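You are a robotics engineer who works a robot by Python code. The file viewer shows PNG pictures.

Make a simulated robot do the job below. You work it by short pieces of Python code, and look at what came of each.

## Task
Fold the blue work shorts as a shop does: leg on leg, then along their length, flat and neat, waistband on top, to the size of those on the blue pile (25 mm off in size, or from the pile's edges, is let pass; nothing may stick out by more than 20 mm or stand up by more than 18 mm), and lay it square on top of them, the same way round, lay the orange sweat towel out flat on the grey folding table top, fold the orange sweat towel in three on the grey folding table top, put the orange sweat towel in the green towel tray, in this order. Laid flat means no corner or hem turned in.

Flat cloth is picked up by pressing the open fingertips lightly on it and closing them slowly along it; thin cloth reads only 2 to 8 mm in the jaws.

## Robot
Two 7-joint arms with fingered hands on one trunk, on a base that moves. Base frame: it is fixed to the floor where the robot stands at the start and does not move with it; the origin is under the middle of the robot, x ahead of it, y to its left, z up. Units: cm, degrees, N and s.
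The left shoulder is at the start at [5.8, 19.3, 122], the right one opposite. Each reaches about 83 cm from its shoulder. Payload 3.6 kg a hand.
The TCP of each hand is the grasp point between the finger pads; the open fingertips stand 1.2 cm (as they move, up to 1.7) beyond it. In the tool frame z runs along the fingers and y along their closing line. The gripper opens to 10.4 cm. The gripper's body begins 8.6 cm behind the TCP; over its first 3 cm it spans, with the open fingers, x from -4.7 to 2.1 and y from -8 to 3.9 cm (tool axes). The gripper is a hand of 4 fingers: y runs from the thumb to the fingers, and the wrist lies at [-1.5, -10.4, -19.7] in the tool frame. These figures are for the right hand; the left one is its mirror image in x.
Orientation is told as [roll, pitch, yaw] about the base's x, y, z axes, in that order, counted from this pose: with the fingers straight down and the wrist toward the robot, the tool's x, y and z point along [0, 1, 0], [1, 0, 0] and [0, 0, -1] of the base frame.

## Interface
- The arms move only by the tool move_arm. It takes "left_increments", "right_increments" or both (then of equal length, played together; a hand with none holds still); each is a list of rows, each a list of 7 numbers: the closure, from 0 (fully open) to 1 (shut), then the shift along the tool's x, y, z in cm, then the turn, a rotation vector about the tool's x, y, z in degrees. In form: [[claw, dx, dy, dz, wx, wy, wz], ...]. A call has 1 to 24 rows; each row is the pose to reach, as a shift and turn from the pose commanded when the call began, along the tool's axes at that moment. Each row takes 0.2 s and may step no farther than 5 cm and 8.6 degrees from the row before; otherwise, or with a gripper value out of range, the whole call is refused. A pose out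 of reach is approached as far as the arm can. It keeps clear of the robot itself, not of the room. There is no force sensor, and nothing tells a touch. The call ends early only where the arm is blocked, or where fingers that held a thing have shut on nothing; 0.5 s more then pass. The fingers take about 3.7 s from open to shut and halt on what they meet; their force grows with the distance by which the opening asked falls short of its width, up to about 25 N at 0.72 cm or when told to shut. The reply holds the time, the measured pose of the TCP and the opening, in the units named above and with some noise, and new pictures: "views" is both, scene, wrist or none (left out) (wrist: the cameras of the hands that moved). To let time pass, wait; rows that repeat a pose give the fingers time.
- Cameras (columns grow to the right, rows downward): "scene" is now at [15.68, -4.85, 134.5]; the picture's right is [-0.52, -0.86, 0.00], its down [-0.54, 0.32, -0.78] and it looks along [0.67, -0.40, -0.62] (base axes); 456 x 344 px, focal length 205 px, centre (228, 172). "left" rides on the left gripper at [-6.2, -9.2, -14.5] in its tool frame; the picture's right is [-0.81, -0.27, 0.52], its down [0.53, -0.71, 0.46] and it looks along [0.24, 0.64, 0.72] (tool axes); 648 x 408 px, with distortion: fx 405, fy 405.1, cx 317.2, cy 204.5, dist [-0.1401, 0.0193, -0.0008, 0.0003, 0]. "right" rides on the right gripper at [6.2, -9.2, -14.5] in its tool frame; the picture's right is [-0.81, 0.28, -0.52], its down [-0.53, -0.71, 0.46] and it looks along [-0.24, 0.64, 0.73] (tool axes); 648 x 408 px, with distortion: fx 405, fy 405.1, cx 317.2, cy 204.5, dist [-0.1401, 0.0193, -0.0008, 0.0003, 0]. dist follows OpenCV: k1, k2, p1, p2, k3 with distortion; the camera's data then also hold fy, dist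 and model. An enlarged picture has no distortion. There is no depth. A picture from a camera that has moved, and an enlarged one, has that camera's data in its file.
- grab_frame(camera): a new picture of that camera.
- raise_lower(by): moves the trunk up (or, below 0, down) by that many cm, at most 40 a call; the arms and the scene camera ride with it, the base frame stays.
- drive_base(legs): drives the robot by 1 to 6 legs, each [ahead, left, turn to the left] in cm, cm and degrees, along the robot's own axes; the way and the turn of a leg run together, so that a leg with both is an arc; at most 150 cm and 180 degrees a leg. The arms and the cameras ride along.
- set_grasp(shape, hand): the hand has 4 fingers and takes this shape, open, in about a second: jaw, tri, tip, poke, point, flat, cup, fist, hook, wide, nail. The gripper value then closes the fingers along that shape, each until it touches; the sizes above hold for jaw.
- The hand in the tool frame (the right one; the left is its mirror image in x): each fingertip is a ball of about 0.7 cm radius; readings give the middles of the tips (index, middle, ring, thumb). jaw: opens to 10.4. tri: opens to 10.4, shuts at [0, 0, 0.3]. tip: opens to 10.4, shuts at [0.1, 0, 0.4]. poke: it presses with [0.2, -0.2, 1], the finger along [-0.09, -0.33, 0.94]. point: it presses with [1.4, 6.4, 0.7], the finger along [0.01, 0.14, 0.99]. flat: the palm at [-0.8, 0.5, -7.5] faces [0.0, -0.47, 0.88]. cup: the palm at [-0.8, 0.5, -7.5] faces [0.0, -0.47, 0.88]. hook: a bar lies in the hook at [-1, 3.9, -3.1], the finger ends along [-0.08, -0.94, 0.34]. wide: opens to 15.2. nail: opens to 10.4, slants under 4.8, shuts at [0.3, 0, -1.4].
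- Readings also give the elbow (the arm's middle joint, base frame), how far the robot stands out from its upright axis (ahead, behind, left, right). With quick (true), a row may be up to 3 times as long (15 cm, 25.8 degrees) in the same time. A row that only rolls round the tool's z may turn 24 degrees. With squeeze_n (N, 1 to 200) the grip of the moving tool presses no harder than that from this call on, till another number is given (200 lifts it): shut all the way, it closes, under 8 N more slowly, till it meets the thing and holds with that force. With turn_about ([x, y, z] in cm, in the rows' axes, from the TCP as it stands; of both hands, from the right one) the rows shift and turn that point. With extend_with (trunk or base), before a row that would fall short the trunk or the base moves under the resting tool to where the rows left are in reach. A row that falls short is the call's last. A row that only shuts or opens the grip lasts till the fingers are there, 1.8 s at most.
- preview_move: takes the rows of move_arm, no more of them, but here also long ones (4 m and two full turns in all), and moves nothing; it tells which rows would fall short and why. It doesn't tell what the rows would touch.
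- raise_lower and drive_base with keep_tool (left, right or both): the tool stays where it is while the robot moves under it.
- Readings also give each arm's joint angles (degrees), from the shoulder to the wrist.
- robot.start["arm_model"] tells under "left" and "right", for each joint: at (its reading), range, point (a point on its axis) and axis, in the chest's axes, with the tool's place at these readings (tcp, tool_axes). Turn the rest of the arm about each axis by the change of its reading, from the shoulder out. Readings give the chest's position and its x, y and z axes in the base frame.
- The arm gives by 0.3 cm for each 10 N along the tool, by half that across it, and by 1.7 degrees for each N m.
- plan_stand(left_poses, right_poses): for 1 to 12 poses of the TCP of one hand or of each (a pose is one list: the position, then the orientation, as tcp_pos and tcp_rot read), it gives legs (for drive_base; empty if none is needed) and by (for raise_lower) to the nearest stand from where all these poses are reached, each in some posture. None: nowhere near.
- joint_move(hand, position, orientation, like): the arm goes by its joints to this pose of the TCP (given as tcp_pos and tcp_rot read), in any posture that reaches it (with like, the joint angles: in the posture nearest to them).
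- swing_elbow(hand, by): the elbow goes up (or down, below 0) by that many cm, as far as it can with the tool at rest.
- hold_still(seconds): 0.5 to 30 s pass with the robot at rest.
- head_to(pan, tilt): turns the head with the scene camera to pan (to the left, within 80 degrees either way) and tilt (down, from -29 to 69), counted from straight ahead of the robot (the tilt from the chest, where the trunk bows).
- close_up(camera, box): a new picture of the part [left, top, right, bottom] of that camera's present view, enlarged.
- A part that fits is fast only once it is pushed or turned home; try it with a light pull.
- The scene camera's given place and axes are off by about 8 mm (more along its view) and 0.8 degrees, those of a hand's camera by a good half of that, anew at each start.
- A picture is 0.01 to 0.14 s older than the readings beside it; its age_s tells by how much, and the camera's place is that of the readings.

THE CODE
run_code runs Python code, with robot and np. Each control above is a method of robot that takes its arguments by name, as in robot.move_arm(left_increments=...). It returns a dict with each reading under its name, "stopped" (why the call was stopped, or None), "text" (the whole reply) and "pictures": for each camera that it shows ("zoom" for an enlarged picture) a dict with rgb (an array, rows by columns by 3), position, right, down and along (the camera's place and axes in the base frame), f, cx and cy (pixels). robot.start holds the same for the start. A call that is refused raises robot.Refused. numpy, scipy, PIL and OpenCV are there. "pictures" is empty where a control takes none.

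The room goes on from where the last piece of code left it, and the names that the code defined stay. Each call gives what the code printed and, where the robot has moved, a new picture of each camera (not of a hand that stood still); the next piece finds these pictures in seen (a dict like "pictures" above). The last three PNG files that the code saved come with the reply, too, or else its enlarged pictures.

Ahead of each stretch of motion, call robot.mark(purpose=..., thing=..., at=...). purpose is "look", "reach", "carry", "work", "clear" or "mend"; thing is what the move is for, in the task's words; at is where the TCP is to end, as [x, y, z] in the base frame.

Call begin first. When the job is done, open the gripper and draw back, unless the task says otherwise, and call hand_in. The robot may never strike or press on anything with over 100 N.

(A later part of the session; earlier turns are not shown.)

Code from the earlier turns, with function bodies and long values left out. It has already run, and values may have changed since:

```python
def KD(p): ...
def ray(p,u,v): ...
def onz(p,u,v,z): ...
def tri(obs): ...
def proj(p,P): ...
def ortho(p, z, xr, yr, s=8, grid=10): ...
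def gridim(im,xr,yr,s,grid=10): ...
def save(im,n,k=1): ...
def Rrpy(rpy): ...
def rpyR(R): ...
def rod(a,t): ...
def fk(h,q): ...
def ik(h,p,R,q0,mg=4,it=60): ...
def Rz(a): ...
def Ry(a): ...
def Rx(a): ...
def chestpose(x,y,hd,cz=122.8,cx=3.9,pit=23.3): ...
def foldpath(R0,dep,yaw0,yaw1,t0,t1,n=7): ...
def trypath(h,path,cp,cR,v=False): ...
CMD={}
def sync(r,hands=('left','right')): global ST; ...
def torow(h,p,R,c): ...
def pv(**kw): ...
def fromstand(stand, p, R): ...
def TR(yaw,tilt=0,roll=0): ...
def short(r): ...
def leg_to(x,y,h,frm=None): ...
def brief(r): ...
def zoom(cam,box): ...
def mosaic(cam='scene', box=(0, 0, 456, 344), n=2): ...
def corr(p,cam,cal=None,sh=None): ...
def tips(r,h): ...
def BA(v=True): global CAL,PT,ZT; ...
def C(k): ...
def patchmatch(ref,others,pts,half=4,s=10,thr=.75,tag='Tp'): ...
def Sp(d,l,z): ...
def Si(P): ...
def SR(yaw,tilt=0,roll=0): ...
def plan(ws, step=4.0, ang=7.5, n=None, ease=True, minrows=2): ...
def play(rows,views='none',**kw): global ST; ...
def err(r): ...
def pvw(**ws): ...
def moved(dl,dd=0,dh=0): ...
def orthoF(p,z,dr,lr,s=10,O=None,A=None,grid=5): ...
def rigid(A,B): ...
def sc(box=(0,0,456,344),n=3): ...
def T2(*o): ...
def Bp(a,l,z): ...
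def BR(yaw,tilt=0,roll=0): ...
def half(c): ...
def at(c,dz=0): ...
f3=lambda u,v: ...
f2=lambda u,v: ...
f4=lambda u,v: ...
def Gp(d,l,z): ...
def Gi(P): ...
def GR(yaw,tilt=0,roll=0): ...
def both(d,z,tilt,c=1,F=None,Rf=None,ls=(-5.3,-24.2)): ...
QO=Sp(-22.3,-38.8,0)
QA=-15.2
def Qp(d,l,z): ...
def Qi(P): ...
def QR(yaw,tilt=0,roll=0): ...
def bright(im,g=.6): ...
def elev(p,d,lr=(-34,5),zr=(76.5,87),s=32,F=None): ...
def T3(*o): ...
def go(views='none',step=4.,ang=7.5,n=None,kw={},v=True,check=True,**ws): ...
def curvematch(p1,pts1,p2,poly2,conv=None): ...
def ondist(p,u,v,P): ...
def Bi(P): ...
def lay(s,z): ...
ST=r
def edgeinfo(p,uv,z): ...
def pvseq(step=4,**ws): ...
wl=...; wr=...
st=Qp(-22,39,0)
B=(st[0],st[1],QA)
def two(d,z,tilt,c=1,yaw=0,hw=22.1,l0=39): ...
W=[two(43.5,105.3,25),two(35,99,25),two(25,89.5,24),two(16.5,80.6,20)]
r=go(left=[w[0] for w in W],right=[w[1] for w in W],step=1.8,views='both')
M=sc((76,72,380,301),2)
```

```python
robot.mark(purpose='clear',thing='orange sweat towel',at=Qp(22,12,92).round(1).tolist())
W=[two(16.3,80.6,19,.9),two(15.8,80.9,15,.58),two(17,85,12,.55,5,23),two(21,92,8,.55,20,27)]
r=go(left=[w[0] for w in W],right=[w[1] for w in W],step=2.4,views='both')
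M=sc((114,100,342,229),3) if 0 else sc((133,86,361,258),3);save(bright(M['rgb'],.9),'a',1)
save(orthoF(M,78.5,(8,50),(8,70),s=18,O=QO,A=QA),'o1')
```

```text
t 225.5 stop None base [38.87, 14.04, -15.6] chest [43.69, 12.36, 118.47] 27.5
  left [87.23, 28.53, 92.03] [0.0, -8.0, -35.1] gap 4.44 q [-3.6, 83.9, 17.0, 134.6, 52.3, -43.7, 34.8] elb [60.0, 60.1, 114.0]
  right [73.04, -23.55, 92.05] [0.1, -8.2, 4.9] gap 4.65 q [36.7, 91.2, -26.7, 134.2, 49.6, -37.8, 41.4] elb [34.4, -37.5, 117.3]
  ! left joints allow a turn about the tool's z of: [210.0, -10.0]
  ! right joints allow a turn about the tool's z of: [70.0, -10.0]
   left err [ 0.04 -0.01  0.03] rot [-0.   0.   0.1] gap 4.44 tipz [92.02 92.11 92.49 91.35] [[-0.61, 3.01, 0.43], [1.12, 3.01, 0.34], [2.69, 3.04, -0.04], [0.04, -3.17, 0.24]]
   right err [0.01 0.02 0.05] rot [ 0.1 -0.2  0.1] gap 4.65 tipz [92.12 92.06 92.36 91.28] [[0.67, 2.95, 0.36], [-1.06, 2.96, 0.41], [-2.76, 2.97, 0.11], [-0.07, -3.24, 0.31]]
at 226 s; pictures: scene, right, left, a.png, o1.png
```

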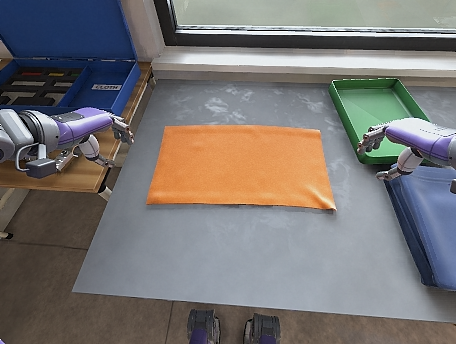

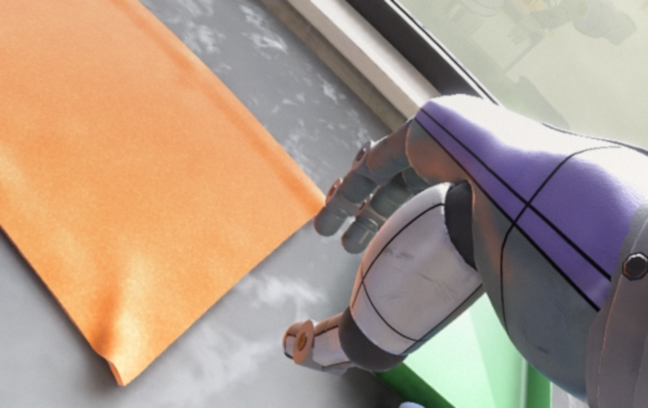

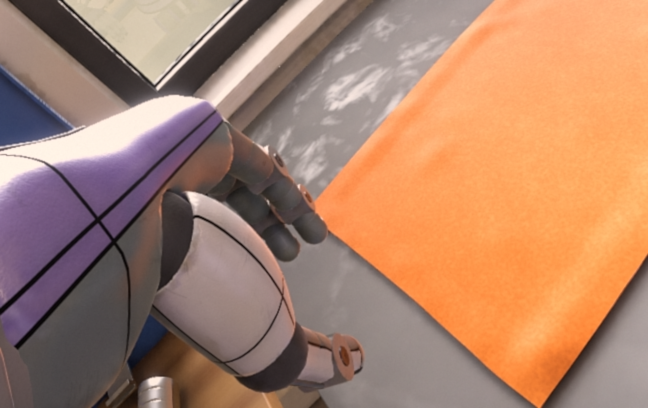

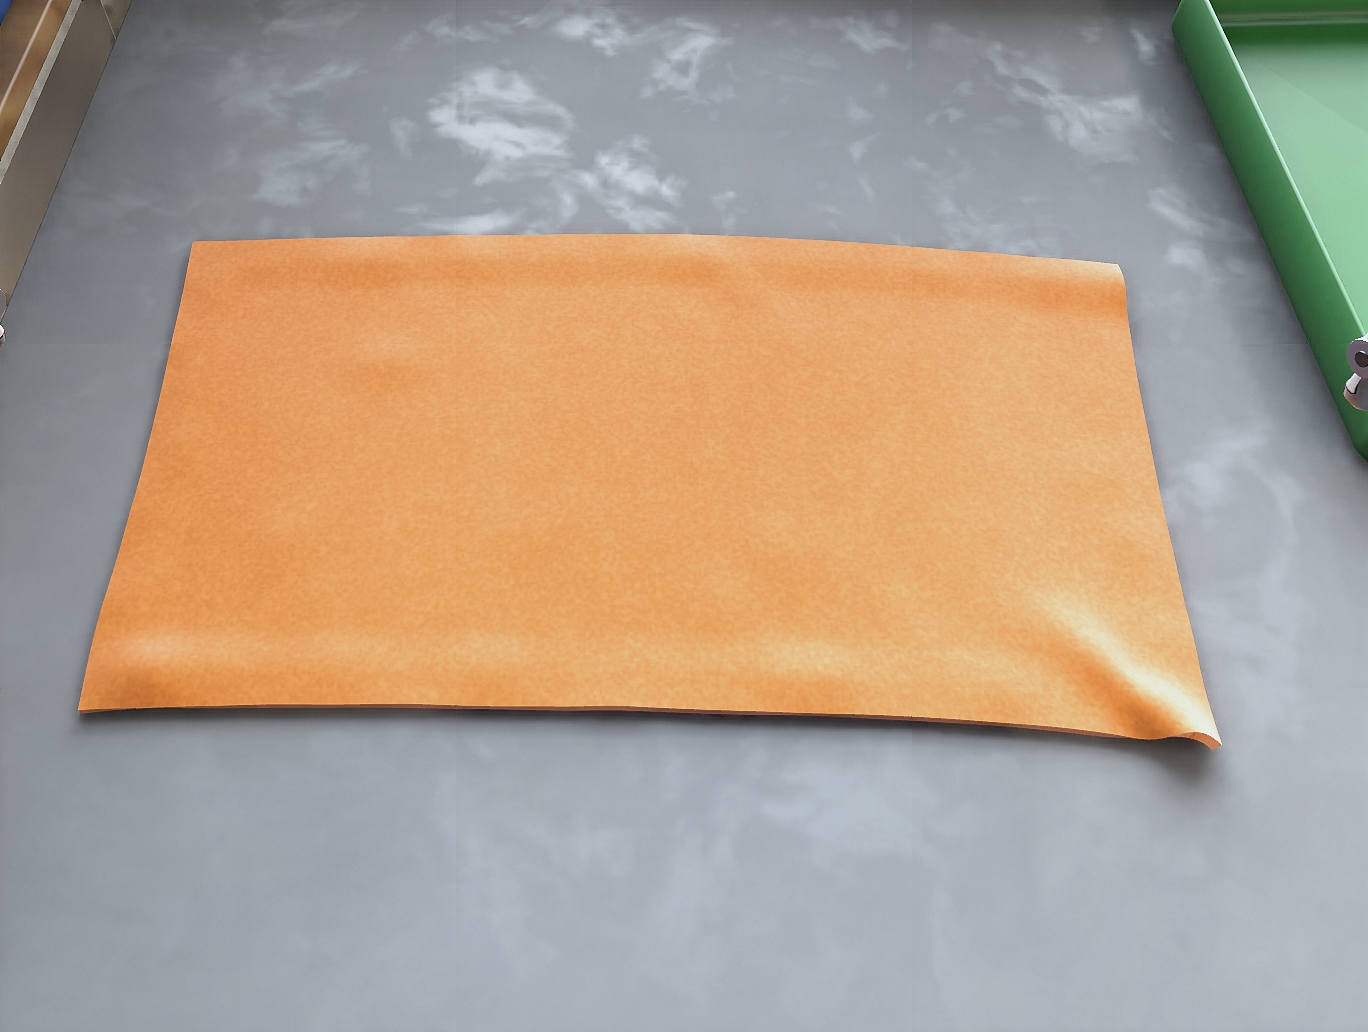

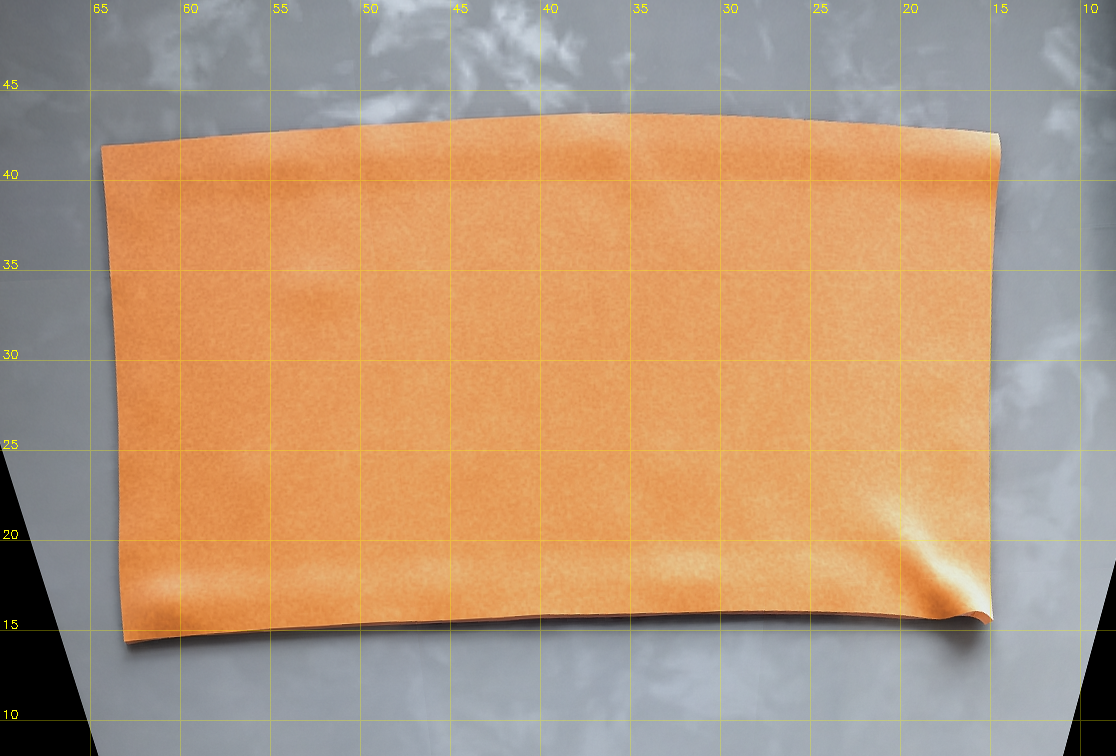

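```python
MF=M
b=corr(zoom('right',[60,270,230,400]),'right');c=corr(zoom('right',[230,150,350,260]),'right')
save(bright(b['rgb'],.9),'a',2);save(bright(c['rgb'],.9),'b',1)
Rc=corr(seen['right'],'right')
print('ridge',T3((M,1195,733),(Rc,112,361)),'tip',T3((M,1221,744),(Rc,124,386)))
```

```text
ridge (array([15.4, 16.4, 79.7]), [0.03, 0.03]) tip (array([15.4, 14.9, 78.7]), [0.12, 0.12])
at 226 s; pictures: a.png, b.png
```

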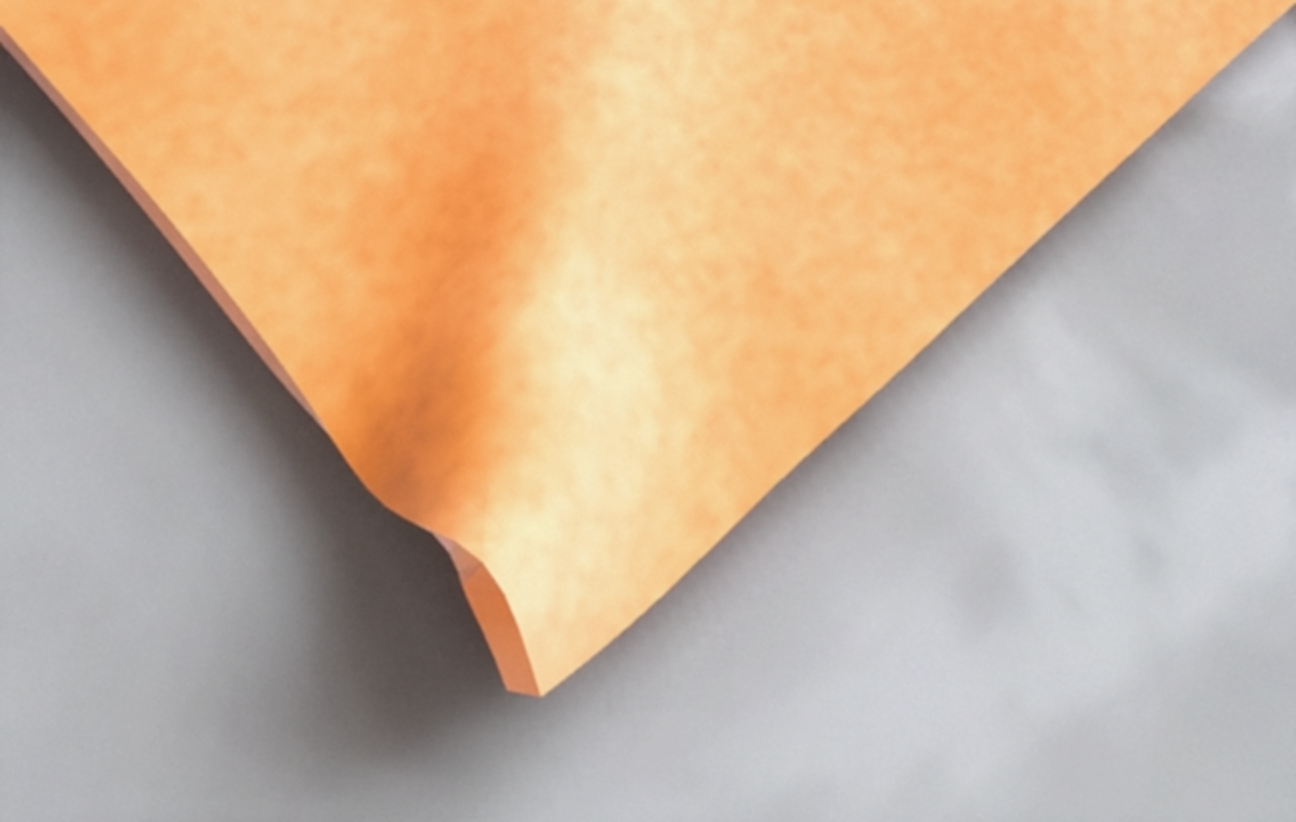

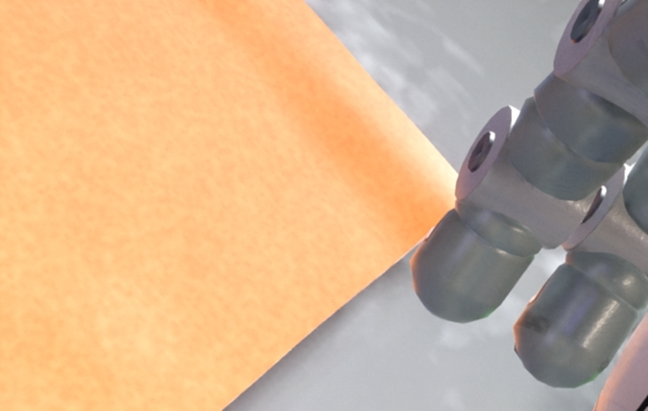

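```python
robot.mark(purpose='reach',thing='orange sweat towel',at=Qp(16.6,19,79.4).round(1).tolist())
r=robot.raise_lower(by=-9,keep_tool='both');sync(r);brief(r)
Rr=QR(80,0);yv=Rr[:,1];F=Qp(17.5,21.4,79.4)
wr=[(Qp(20,16,89),QR(60,3),.66),(at(.7,4),Rr,.7),(at(.7,0),Rr,.7)]
wl=[(Qp(29,65,91),QR(-55,5),.58),(Qp(37,63.5,89),QR(-85,4),.6),(Qp(39,63,88),QR(-90,4),.6)]
print(pvseq(left=wl,right=wr))
l2=[(Qp(39.3,63,79.2),QR(-90,4),1),(Qp(39.3,63,79.2),QR(-90,4),1),(Qp(39.5,49,91),QR(-90,-8),1),(Qp(40,35,81),QR(-90,-25),1)]
r2=[(Qp(17,45,90),QR(90,0),.6),(Qp(16.8,62.3,79.2),QR(90,-4),.6),(Qp(17.5,49,91),QR(90,10),1),(Qp(18,35,81),QR(90,35),1)]
print(pvseq(left=wl+l2,right=wr+r2))
```

```text
t 227.4 stop None base [38.87, 14.04, -15.6] chest [45.2, 11.94, 110.07] 33.2
  left [87.17, 28.56, 92.05] [0.1, -8.0, -35.0] gap 4.44 q [3.5, 79.0, 37.5, 139.5, 70.2, -61.0, 26.8] elb [60.2, 59.9, 104.2]
  right [73.04, -23.55, 92.06] [0.0, -8.2, 4.9] gap 4.65 q [48.4, 107.4, -21.2, 139.0, 69.0, -34.2, 39.9] elb [34.0, -36.2, 117.7]
OK
OK
at 227 s; pictures: scene
```

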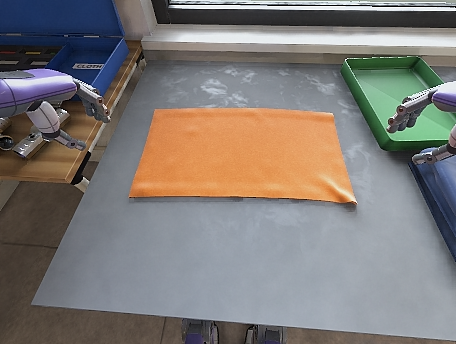

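```python
print('bench corner',T3((C('M2'),180,436),(C('P1'),372/3,224/3)),'box corner',T3((C('M2'),267,100),(C('Zs1'),136/2,57/2)))
robot.mark(purpose='work',thing='orange sweat towel',at=at(.52).round(1).tolist())
r=go(left=wl,right=wr,step=2.2)
rows={'right':[(at(c,-.1),Rr,c) for c in np.linspace(.67,.5,6)]+[(at(.5,dz),Rr,.5) for dz in(.4,2,4.5,7,8.5)]}
r=play(rows,views='both');err(r)
M=sc((114,86,380,258),2) if 0 else sc((114,72,380,272),2);save(bright(M['rgb'],.9),'a',1)
save(orthoF(M,78.5,(8,50),(8,70),s=18,O=QO,A=QA),'o1')
```

```text
bench corner (array([16.5, 76.5, 79.8]), [0.07, 0.07]) box corner (array([42.5, 79.2, 85.1]), [0.02, 0.02])
t 230.5 stop None base [38.87, 14.04, -15.6] chest [45.23, 11.94, 109.82] 33.3
  left [103.74, 20.85, 87.96] [-0.2, -4.1, -105.6] gap 4.11 q [-47.3, 139.6, 63.8, 52.1, 150.3, -76.3, -91.2] elb [81.3, 40.8, 111.6]
  right [71.14, -15.58, 79.43] [0.0, 0.0, 64.7] gap 3.32 q [-21.0, 114.5, 26.9, 123.4, 122.3, -29.1, -57.0] elb [46.7, -37.4, 114.8]
  ! left joints allow a turn about the tool's z of: [10.0, -70.0]
  ! right joints allow a turn about the tool's z of: [30.0, -170.0]
   left err [-0.04 -0.08 -0.04] rot [-0.   0.2 -0.4] gap 4.11 tipz [87.76 87.73 88.2  87.37] [[-0.53, 2.77, 0.4], [1.06, 2.7, 0.42], [2.74, 2.94, -0.04], [0.01, -2.86, 0.39]]
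   right err [-0.01  0.07  0.03] rot [ 0.   0.  -0.1] gap 3.32 tipz [79.01 79.18 79.32 79.23] [[0.62, 2.23, 0.42], [-1.14, 2.18, 0.25], [-2.67, 2.39, 0.11], [0.03, -2.44, 0.2]]
   left err [-0.02 -0.07 -0.04] rot [-0.   0.2 -0.3] gap 4.11 tipz [87.76 87.73 88.2  87.37] [[-0.53, 2.77, 0.4], [1.06, 2.7, 0.42], [2.74, 2.94, -0.04], [0.01, -2.86, 0.39]]
   right err [-0.06 -0.    0.  ] rot [-0.1  0.  -0.2] gap 5.08 tipz [87.51 87.46 87.79 87.61] [[0.57, 3.28, 0.38], [-1.06, 3.37, 0.43], [-2.85, 3.26, 0.1], [-0.03, -3.44, 0.3]]
at 233 s; pictures: scene, right, left, a.png, o1.png
```

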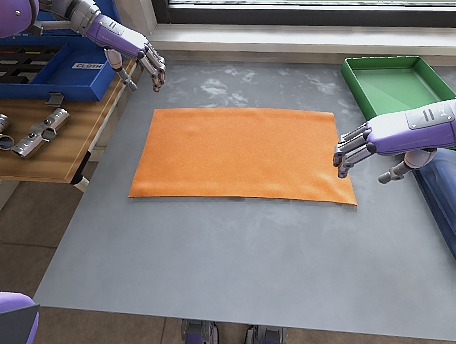

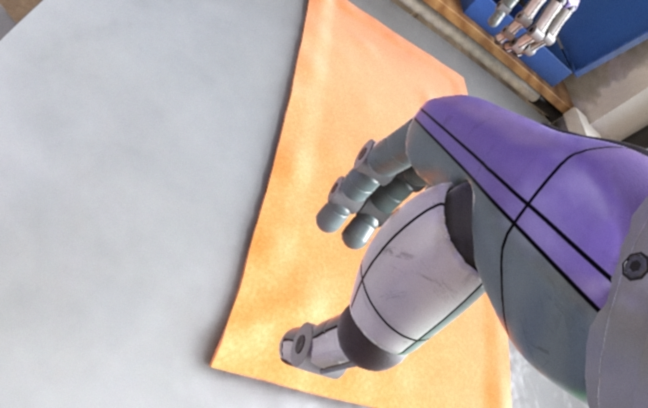

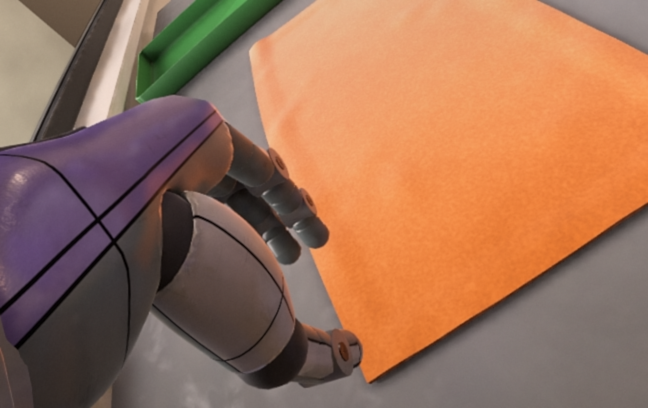

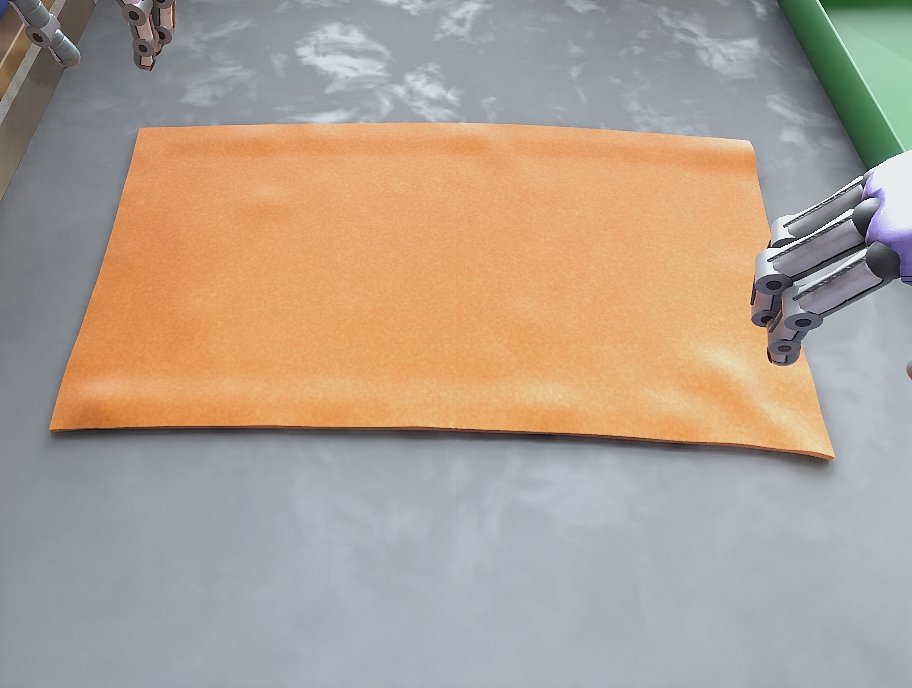

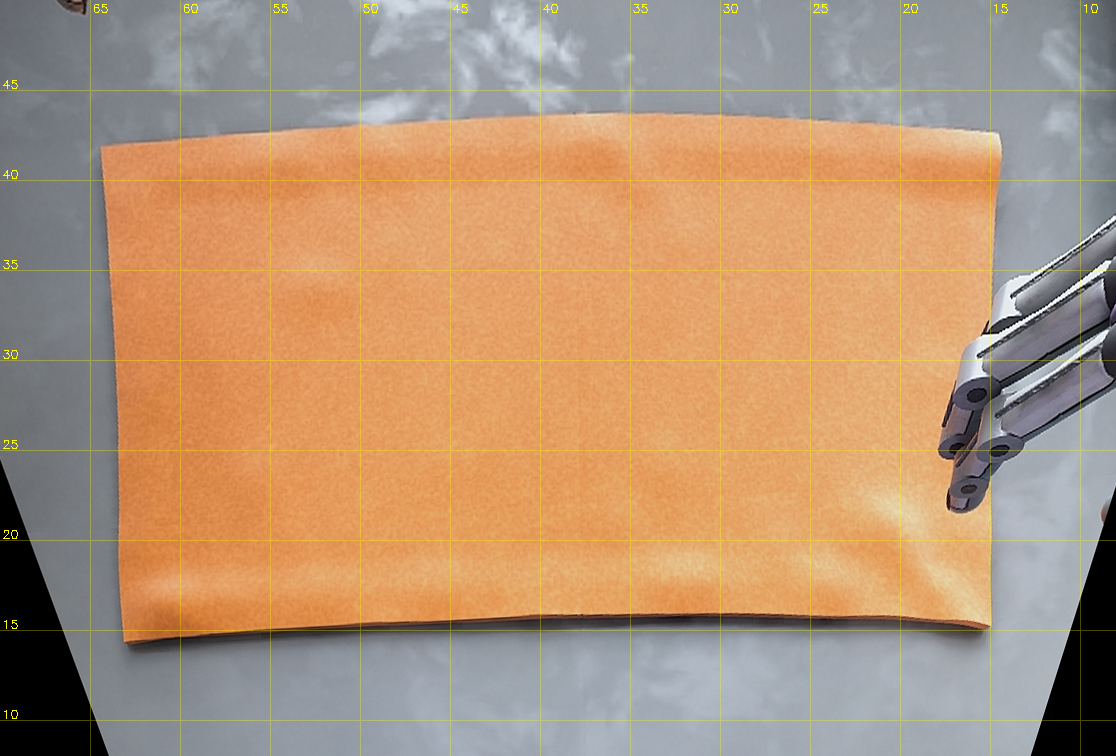

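```python
pL=Qp(39.2,63.0,79.2);pR=Qp(16.9,62.1,79.3);RL=QR(-88,4);RR=QR(92,-3)
up=np.array([0,0,1.])
robot.mark(purpose='reach',thing='orange sweat towel',at=pR.round(1).tolist())
r=go(left=[(pL+7*up,RL,.6),(pL+4*up,RL,.6),(pL,RL,.6)],right=[(Qp(17,44,89),QR(88,0),.58),(pR+4*up,RR,.6),(pR,RR,.6)],step=2.6,views='both')
```

```text
Traceback (most recent call last):
  File "code96", line 5, in <module>
    r=go(left=[(pL+7*up,RL,.6),(pL+4*up,RL,.6),(pL,RL,.6)],right=[(Qp(17,44,89),QR(88,0),.58),(pR+4*up,RR,.6),(pR,RR,.6)],step=2.6,views='both')
  File "code59", line 8, in go
    if s!='OK': raise RuntimeError('preview: '+s)
                ^^^^^^^^^^^^^^^^^^^^^^^^^^^^^^^^^
RuntimeError: preview: right hand would fall short: row 12, 13, 14, 15, 16, 17, 18, 19, 20, 21, 22 (row 12: joint 2 at its end (1 is at the shoulder); short by 1.1 cm and 0.0 degrees; another posture of the arm reaches the last pose; with extend_with the robot looks for a place from which the rows are in reach)
at 233 s; pictures: scene
```

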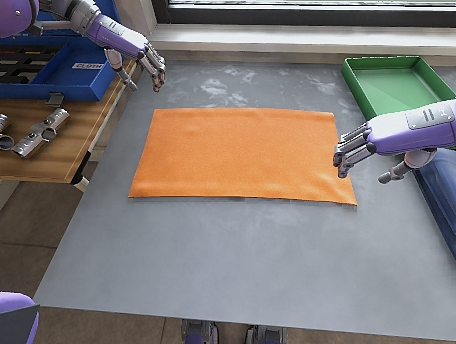

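```python
r=robot.joint_move(hand='right',position=(pR+10*up).tolist(),orientation=rpyR(RR).tolist(),like=[95,0,-80,100,85,-75,-30]);sync(r,['right']);brief(r)
l2=[(pL,RL,1),(Qp(39.5,49,91),QR(-90,-8),1),(Qp(40,35,81),QR(-90,-25),1)]
r2=[(pR,RR,1),(Qp(17.5,49,91),QR(90,10),1),(Qp(18,35,81),QR(90,35),1)]
print(pvseq(left=l2,right=r2))
r=go(left=[(pL+3*up,RL,.6),(pL,RL,.6)],right=[(pR+3*up,RR,.6),(pR,RR,.6)],step=2,views='both')
```

```text
t 237.5 stop None base [38.87, 14.04, -15.6] chest [45.2, 11.93, 110.1] 33.2
  left [103.75, 20.84, 87.91] [-0.2, -4.1, -105.5] gap 4.11 q [-48.9, 139.4, 66.2, 51.9, 148.4, -76.6, -90.6] elb [81.31, 40.9, 111.3]
  right [82.2, 25.85, 89.3] [-0.2, 3.1, 76.8] gap 5.09 q [122.6, -2.7, -88.3, 91.0, 88.4, -57.8, 1.6] elb [72.7, -11.2, 108.7]
left hand would fall short: row 16, 17, 18, 19, 20, 21, 22 (row 16: joint 2 at its end (1 is at the shoulder); short by 3.1 cm and 2.0 degrees; the last pose is in reach with the trunk moved by -15.0 cm; with extend_with the robot looks for a place from which the rows are in reach)
t 239.3 stop None base [38.86, 14.04, -15.6] chest [45.17, 11.93, 109.84] 33.3
  left [103.95, 20.77, 79.43] [0.1, -3.9, -103.4] gap 4.12 q [-58.4, 141.1, 67.1, 48.3, 149.0, -70.0, -95.7] elb [81.7, 39.9, 106.8]
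  right [82.19, 25.89, 79.36] [0.3, 3.0, 76.8] gap 4.1 q [110.8, -3.0, -93.5, 88.0, 78.4, -52.8, -0.9] elb [72.0, -10.8, 101.8]
  ! left joints allow a turn about the tool's z of: [10.0, -70.0]
  ! right joints allow a turn about the tool's z of: [100.0, -60.0]
   left err [-0.02 -0.11  0.23] rot [ 0.1 -0.1 -0.2] gap 4.12 tipz [79.22 79.2  79.67 78.85] [[-0.53, 2.77, 0.4], [1.06, 2.7, 0.42], [2.74, 2.94, -0.04], [0.01, -2.86, 0.39]]
   right err [-0.02  0.04  0.06] rot [ 0.1  0.3 -0. ] gap 4.1 tipz [78.75 78.78 79.15 79.22] [[0.57, 2.75, 0.47], [-1.14, 2.76, 0.43], [-2.74, 2.94, 0.04], [0.06, -2.9, 0.29]]
at 239 s; pictures: scene, right, left
```

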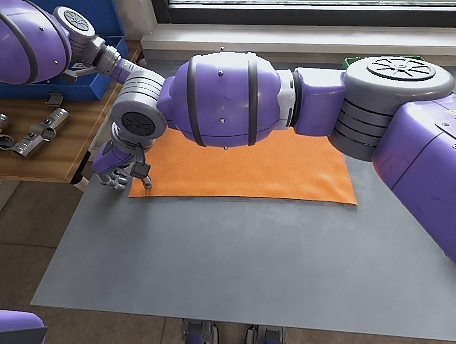

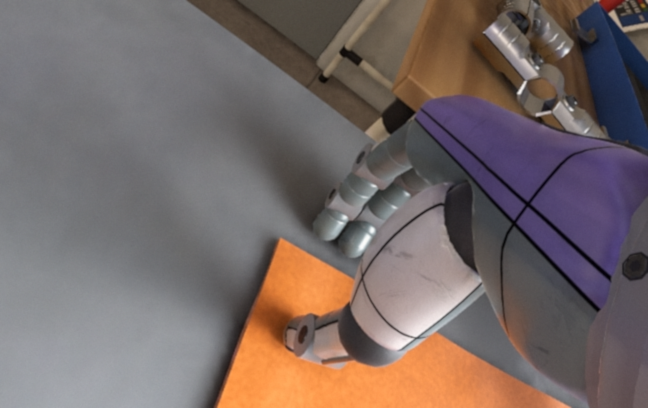

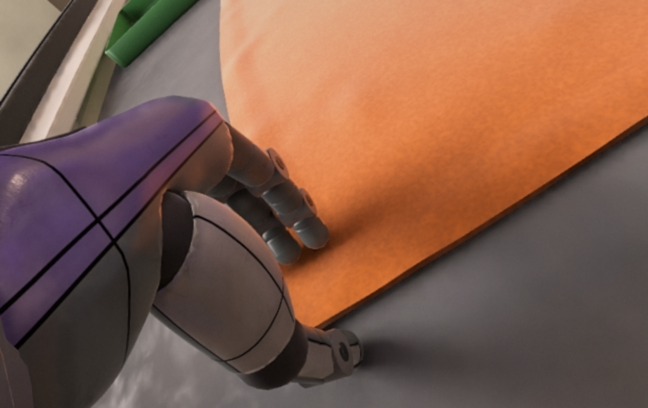

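```python
r2=[(Qp(17.5,49,91),QR(90,10),1),(Qp(18,35,81),QR(90,35),1)]
for yaw,t in((-90,0),(-75,0),(-70,-15),(-60,-15),(-90,15)):
    l2=[(Qp(39.5,49,91),QR((yaw-90)/2,t/3),1),(Qp(40,35,81),QR(yaw,t),1)]
    print(yaw,t,pvseq(left=l2,right=r2)[:200])
for dl in(8,12,16):
    st=Qp(-22,39-dl,0);B=(st[0],st[1],QA)
    l2=[(Qp(39.5,49+dl/2,90),QR(-90,-8),1),(*fromstand(B,Qp(40,35,81),QR(-90,-25)),1)]
    r2=[(Qp(17.5,49+dl/2,90),QR(90,10),1),(*fromstand(B,Qp(18,35,81),QR(90,35)),1)]
    print(dl,pvseq(left=l2,right=r2)[:200])
```

```text
-90 0 left hand would fall short: row 8, 9, 10, 11, 12, 13 (row 8: joint 2 at its end (1 is at the shoulder); short by 1.7 cm and 0.0 degrees; another posture of the arm reaches the last pose; with extend_w
-75 0 left hand would fall short: row 9, 10, 11, 12, 13 (row 9: joint 2 at its end (1 is at the shoulder); short by 1.9 cm and 1.0 degrees; another posture of the arm reaches the last pose; with extend_with
-70 -15 left hand would fall short: row 8, 9, 10, 11, 12, 13 (row 8: joint 2 at its end (1 is at the shoulder); short by 0.7 cm and 0.0 degrees; another posture of the arm reaches the last pose; with extend_w
-60 -15 left hand would fall short: row 9, 10, 11, 12, 13 (row 9: joint 2 at its end (1 is at the shoulder); short by 2.7 cm and 4.0 degrees; another posture of the arm reaches the last pose; with extend_with
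-90 15 left hand would fall short: row 9, 10, 11, 12, 13 (row 9: joint 2 at its end (1 is at the shoulder); short by 3.1 cm and 2.0 degrees; another posture of the arm reaches the last pose; with extend_with
8 left hand would fall short: row 8, 9, 10, 11, 12 (row 8: joint 2 at its end (1 is at the shoulder); short by 0.9 cm and 1.0 degrees; another posture of the arm reaches the last pose; with extend_with 
12 left hand would fall short: row 9, 10, 11, 12 (row 9: joint 2 at its end (1 is at the shoulder); short by 1.9 cm and 4.0 degrees; another posture of the arm reaches the last pose; with extend_with the
16 left hand would fall short: row 9, 10, 11, 12 (row 9: joint 2 at its end (1 is at the shoulder); short by 0.7 cm and 2.0 degrees; another posture of the arm reaches the last pose; with extend_with the
at 239 s; pictures: scene
```

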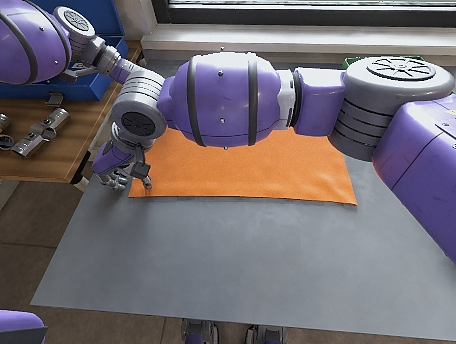

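```python
robot.mark(purpose='work',thing='orange sweat towel',at=Qp(18,35,81).round(1).tolist())
cs=np.r_[np.linspace(.635,1,12),1]
r=play({'left':[(pL,RL,c) for c in cs],'right':[(pR-.1*up,RR,c) for c in cs]},views='both',squeeze_n=15);err(r)
c=zoom('left',[220,190,450,380]);d=zoom('right',[200,190,430,380]);save(np.hstack([c['rgb'],d['rgb']]),'a',1)
M=corr(robot.grab_frame(camera='scene')['pictures']['scene'],'scene');save(orthoF(M,78.5,(8,50),(8,70),s=14,O=QO,A=QA),'o1')
```

```text
left err [-0.05 -0.15  0.12] rot [-0.2  0.  -0.2] gap 0.82 tipz [79.16 79.1  79.35 79.12] [[-0.6, 1.03, 0.24], [1.15, 1.16, 0.31], [2.71, 0.61, 0.01], [-0.01, -0.69, 0.15]]
   right err [-0.05  0.05  0.12] rot [ 0.1  0.4 -0. ] gap 0.77 tipz [78.84 78.85 79.23 79.27] [[0.62, 1.27, 0.42], [-1.0, 1.1, 0.41], [-2.86, 0.85, 0.03], [0.16, -0.44, 0.07]]
at 243 s; pictures: scene, right, left, a.png, o1.png
```

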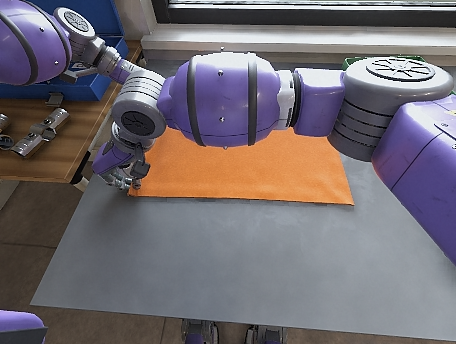

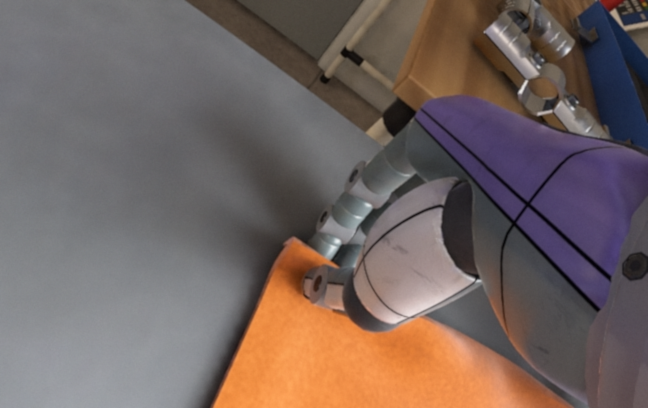

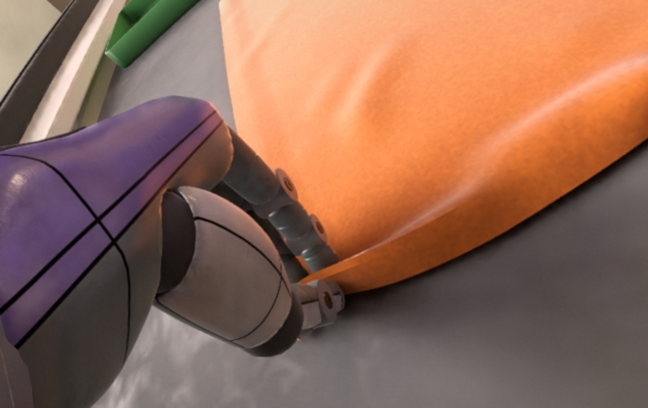

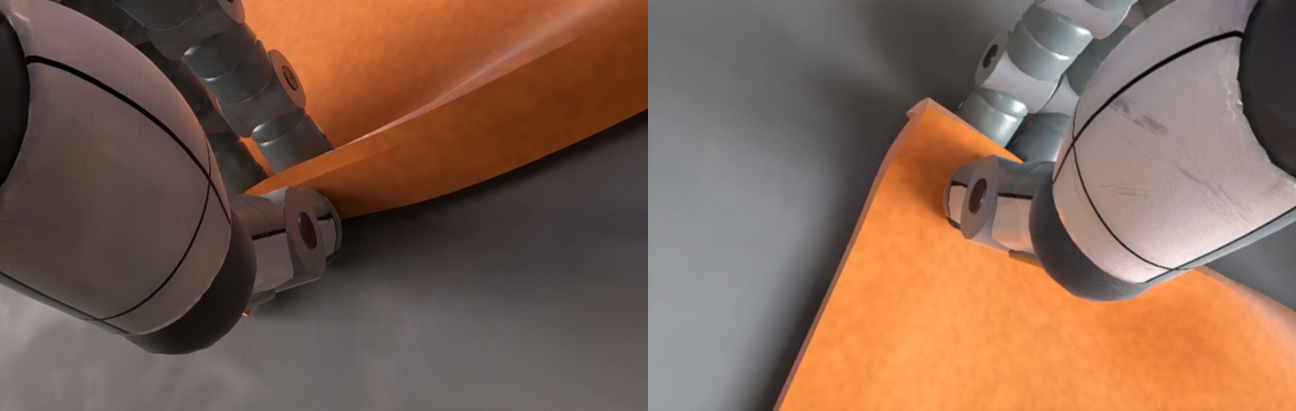

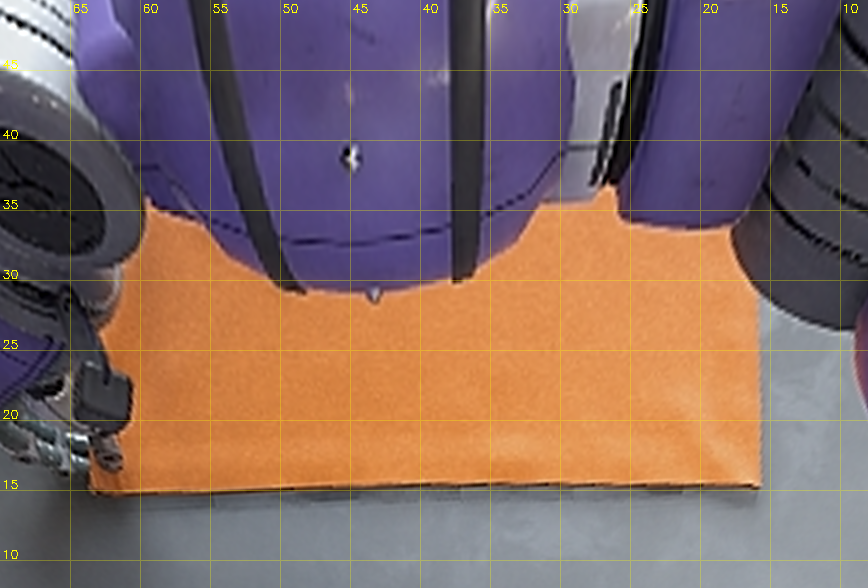

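```python
r=go(left=[(Qp(39.3,62.3,82),QR(-88,2),1),(Qp(39.6,58.5,86.5),QR(-88,-4),1)],right=[(Qp(17,61.5,82),QR(92,0),1),(Qp(17.3,58,86.5),QR(91,12),1)],step=2,v=False)
X,Y,H=ST['robot x, y, heading'];v=Qp(0,-19.5,0)-Qp(0,0,0);B=(X+v[0],Y+v[1],H)
l2=[(*fromstand(B,Qp(40.2,36,81),QR(-90,-20)),1)];r2=[(*fromstand(B,Qp(17.9,35.8,81),QR(90,35)),1)]
print(pvseq(left=l2,right=r2))
r=robot.drive_base(legs=[leg_to(*B)]);sync(r);brief(r)
print(Qi(CMD['left'][0]),Qi(CMD['right'][0]))
```

```text
left hand would fall short: row 3, 4 (row 3: joint 2 at its end (1 is at the shoulder); short by 1.7 cm and 4.0 degrees; another posture of the arm reaches the last pose; with extend_with the robot looks for a place from which the rows are in reach)
t 247.4 stop None base [33.96, -5.05, -15.8] chest [40.2, -6.66, 109.93] 33.3
  left [98.09, -2.24, 86.44] [-0.3, 4.0, -103.3] gap 0.48 q [-47.1, 143.5, 65.2, 59.4, 139.7, -68.3, -78.1] elb [76.9, 20.1, 112.1]
  right [76.49, 3.2, 86.48] [0.2, -12.0, 75.8] gap 0.71 q [110.2, 13.7, -85.9, 105.7, 78.6, -45.3, -0.5] elb [64.5, -38.3, 102.0]
[39.58816764 39.15138154 86.44      ] [17.31750223 38.73778502 86.48      ]
at 247 s; pictures: scene, right, left
```

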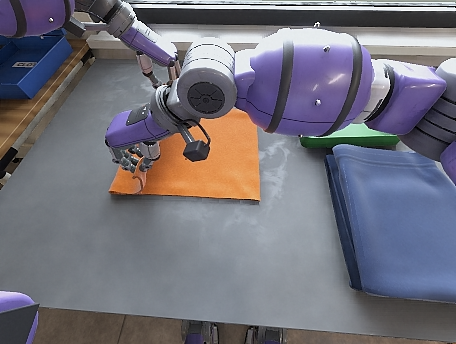

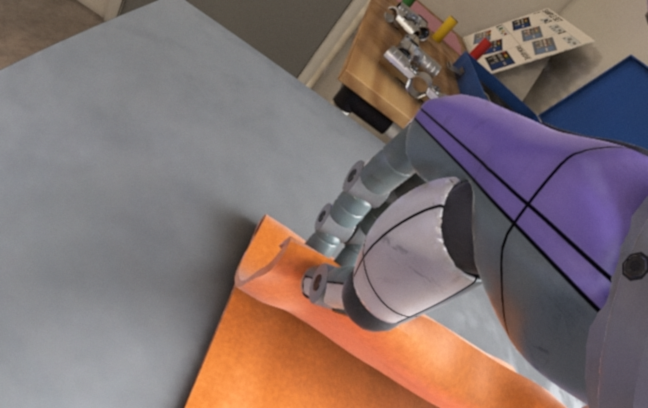

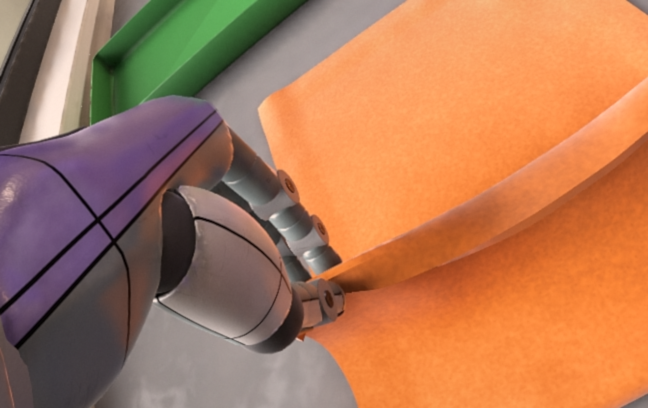

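```python
M=corr(zoom('scene',[90,90,290,240]),'scene');save(orthoF(M,78.8,(8,50),(8,60),s=16,O=QO,A=QA),'o1')
for t in(-15,-10,-5):
    print(t,pvseq(step=1.5,left=[(Qp(40.2,36,81),QR(-90,t),1)],right=[(Qp(17.9,35.8,81),QR(90,35),1)])[:150])
```

```text
-15 left hand would fall short: row 4, 5 (row 4: joint 2 at its end (1 is at the shoulder); short by 1.5 cm and 3.0 degrees; another posture of the arm re
-10 left hand would fall short: row 4, 5 (row 4: joint 2 at its end (1 is at the shoulder); short by 0.6 cm and 1.0 degrees; another posture of the arm re
-5 OK
at 247 s; pictures: scene, o1.png
```

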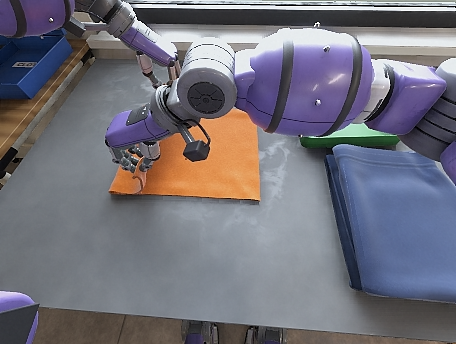

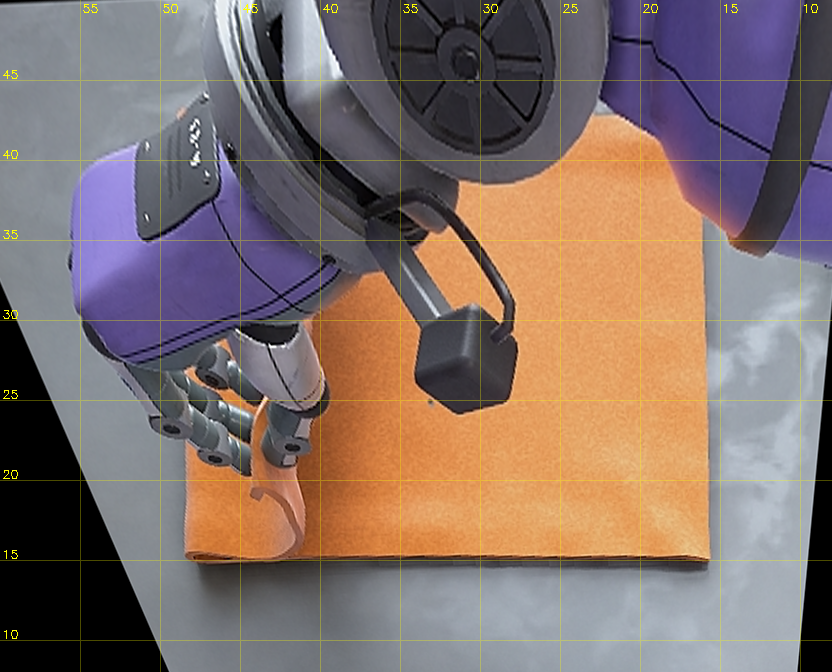

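```python
r=go(left=[(Qp(39.8,37.3,84),QR(-90,-5),1),(Qp(39.9,35.8,81),QR(-90,-4),1)],right=[(Qp(17.4,37,84),QR(90,25),1),(Qp(17.5,35.4,81),QR(90,38),1)],step=1.5,views='both')
M=corr(zoom('scene',[90,90,290,240]),'scene');save(M['rgb'],'a',2)
```

```text
t 248.8 stop None base [33.95, -5.08, -15.8] chest [40.19, -6.75, 109.96] 33.3
  left [97.51, -5.65, 81.05] [0.1, 4.0, -105.2] gap 0.48 q [-58.6, 146.7, 77.3, 57.2, 129.0, -66.7, -76.6] elb [77.5, 18.2, 107.3]
  right [75.78, -0.16, 81.0] [0.0, -38.1, 74.7] gap 0.7 q [86.8, 29.0, -82.3, 107.4, 100.0, -19.7, -45.3] elb [55.7, -44.1, 92.1]
  ! left joints allow a turn about the tool's z of: [0.0, -40.0]
  ! right joints allow a turn about the tool's z of: [0.0, -180.0]
   left err [-0.   -0.09  0.05] rot [-0.  -0.1 -0. ] gap 0.48 tipz [80.57 80.54 81.05 80.96] [[-0.7, 0.97, 0.41], [0.98, 0.91, 0.45], [2.75, 0.27, -0.01], [-0.07, -0.68, 0.14]]
   right err [-0.01 -0.09  0.  ] rot [ 0.1 -0.  -0.1] gap 0.7 tipz [81.52 81.43 81.47 80.81] [[0.59, 1.32, 0.38], [-1.0, 1.23, 0.42], [-2.87, 0.76, 0.0], [0.15, -0.29, 0.02]]
at 249 s; pictures: scene, right, left, a.png
```

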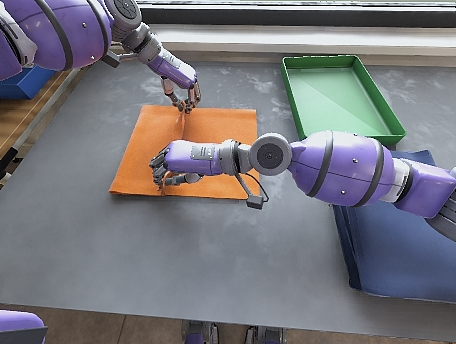

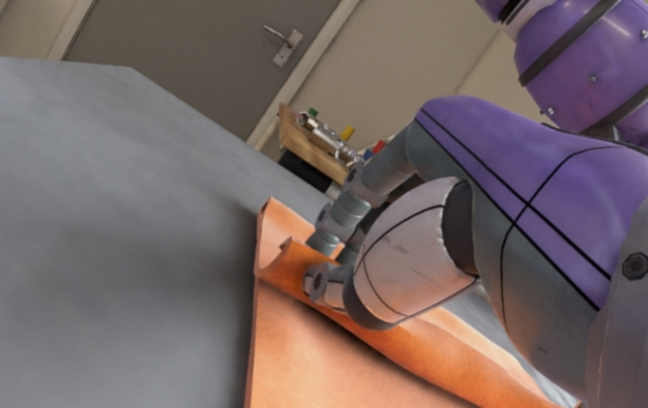

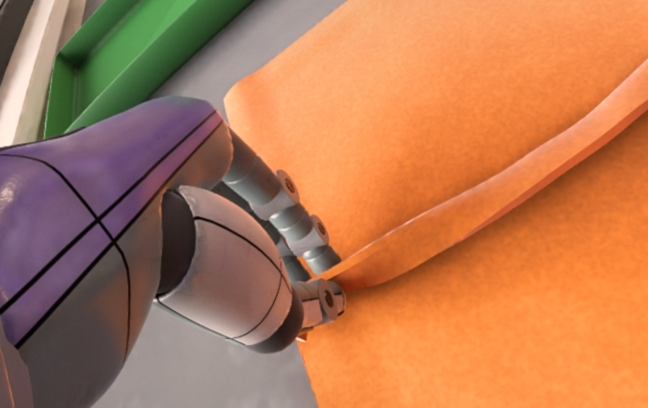

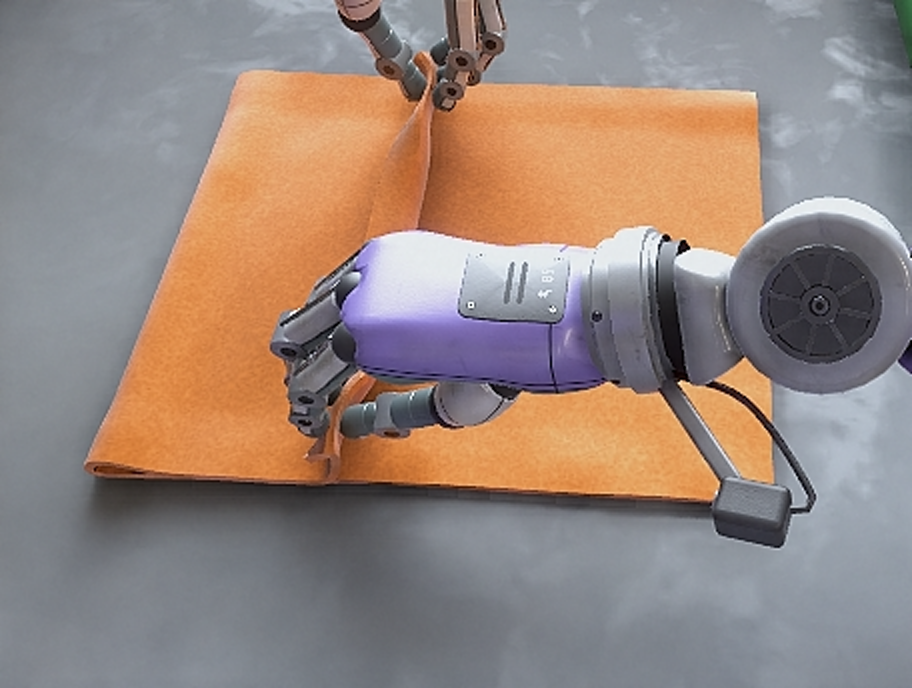

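```python
robot.mark(purpose='clear',thing='orange sweat towel',at=Qp(20,24,91).round(1).tolist())
wl=[(Qp(39.9,35.9,81.1),QR(-90,-3),.9),(Qp(39.9,36.2,81.3),QR(-90,0),.5),(Qp(39.5,37,86),QR(-88,3),.48),(Qp(37,39,92),QR(-80,5),.5)]
wr=[(Qp(17.5,35.2,81.2),QR(90,35),.9),(Qp(17.5,33.8,81.6),QR(90,22),.5),(Qp(17.5,30,85),QR(90,12),.5),(Qp(21,22,91),QR(88,4),.58)]
r=go(left=wl,right=wr,step=2.4,views='both')
M=corr(zoom('scene',[90,90,290,240]),'scene');save(M['rgb'],'a',2)
```

```text
t 253.1 stop None base [33.95, -5.08, -15.8] chest [40.18, -6.74, 110.0] 33.3
  left [95.55, -1.79, 92.02] [-0.2, -4.8, -95.5] gap 5.25 q [-48.7, 130.6, 80.2, 74.4, 133.0, -66.2, -64.1] elb [74.3, 26.4, 111.6]
  right [75.68, -14.01, 91.01] [-0.2, -4.1, 73.0] gap 4.39 q [119.5, 38.8, -83.7, 115.5, 98.6, -54.7, -14.8] elb [57.1, -49.4, 107.5]
  ! left joints allow a turn about the tool's z of: [30.0, -150.0]
  ! right joints allow a turn about the tool's z of: [190.0, -170.0]
   left err [-0.   -0.08  0.02] rot [ 0.2  0.2 -0.3] gap 5.25 tipz [91.85 91.87 92.31 91.43] [[-0.6, 3.31, 0.45], [1.08, 3.43, 0.43], [2.83, 3.4, -0.02], [0.05, -3.37, 0.31]]
   right err [ 0.02 -0.09  0.01] rot [ 0.  -0.2  0.2] gap 4.39 tipz [90.75 90.9  91.26 90.47] [[0.59, 2.85, 0.46], [-1.12, 2.94, 0.32], [-2.76, 2.99, -0.03], [0.02, -3.01, 0.33]]
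at 253 s; pictures: scene, right, left, a.png
```

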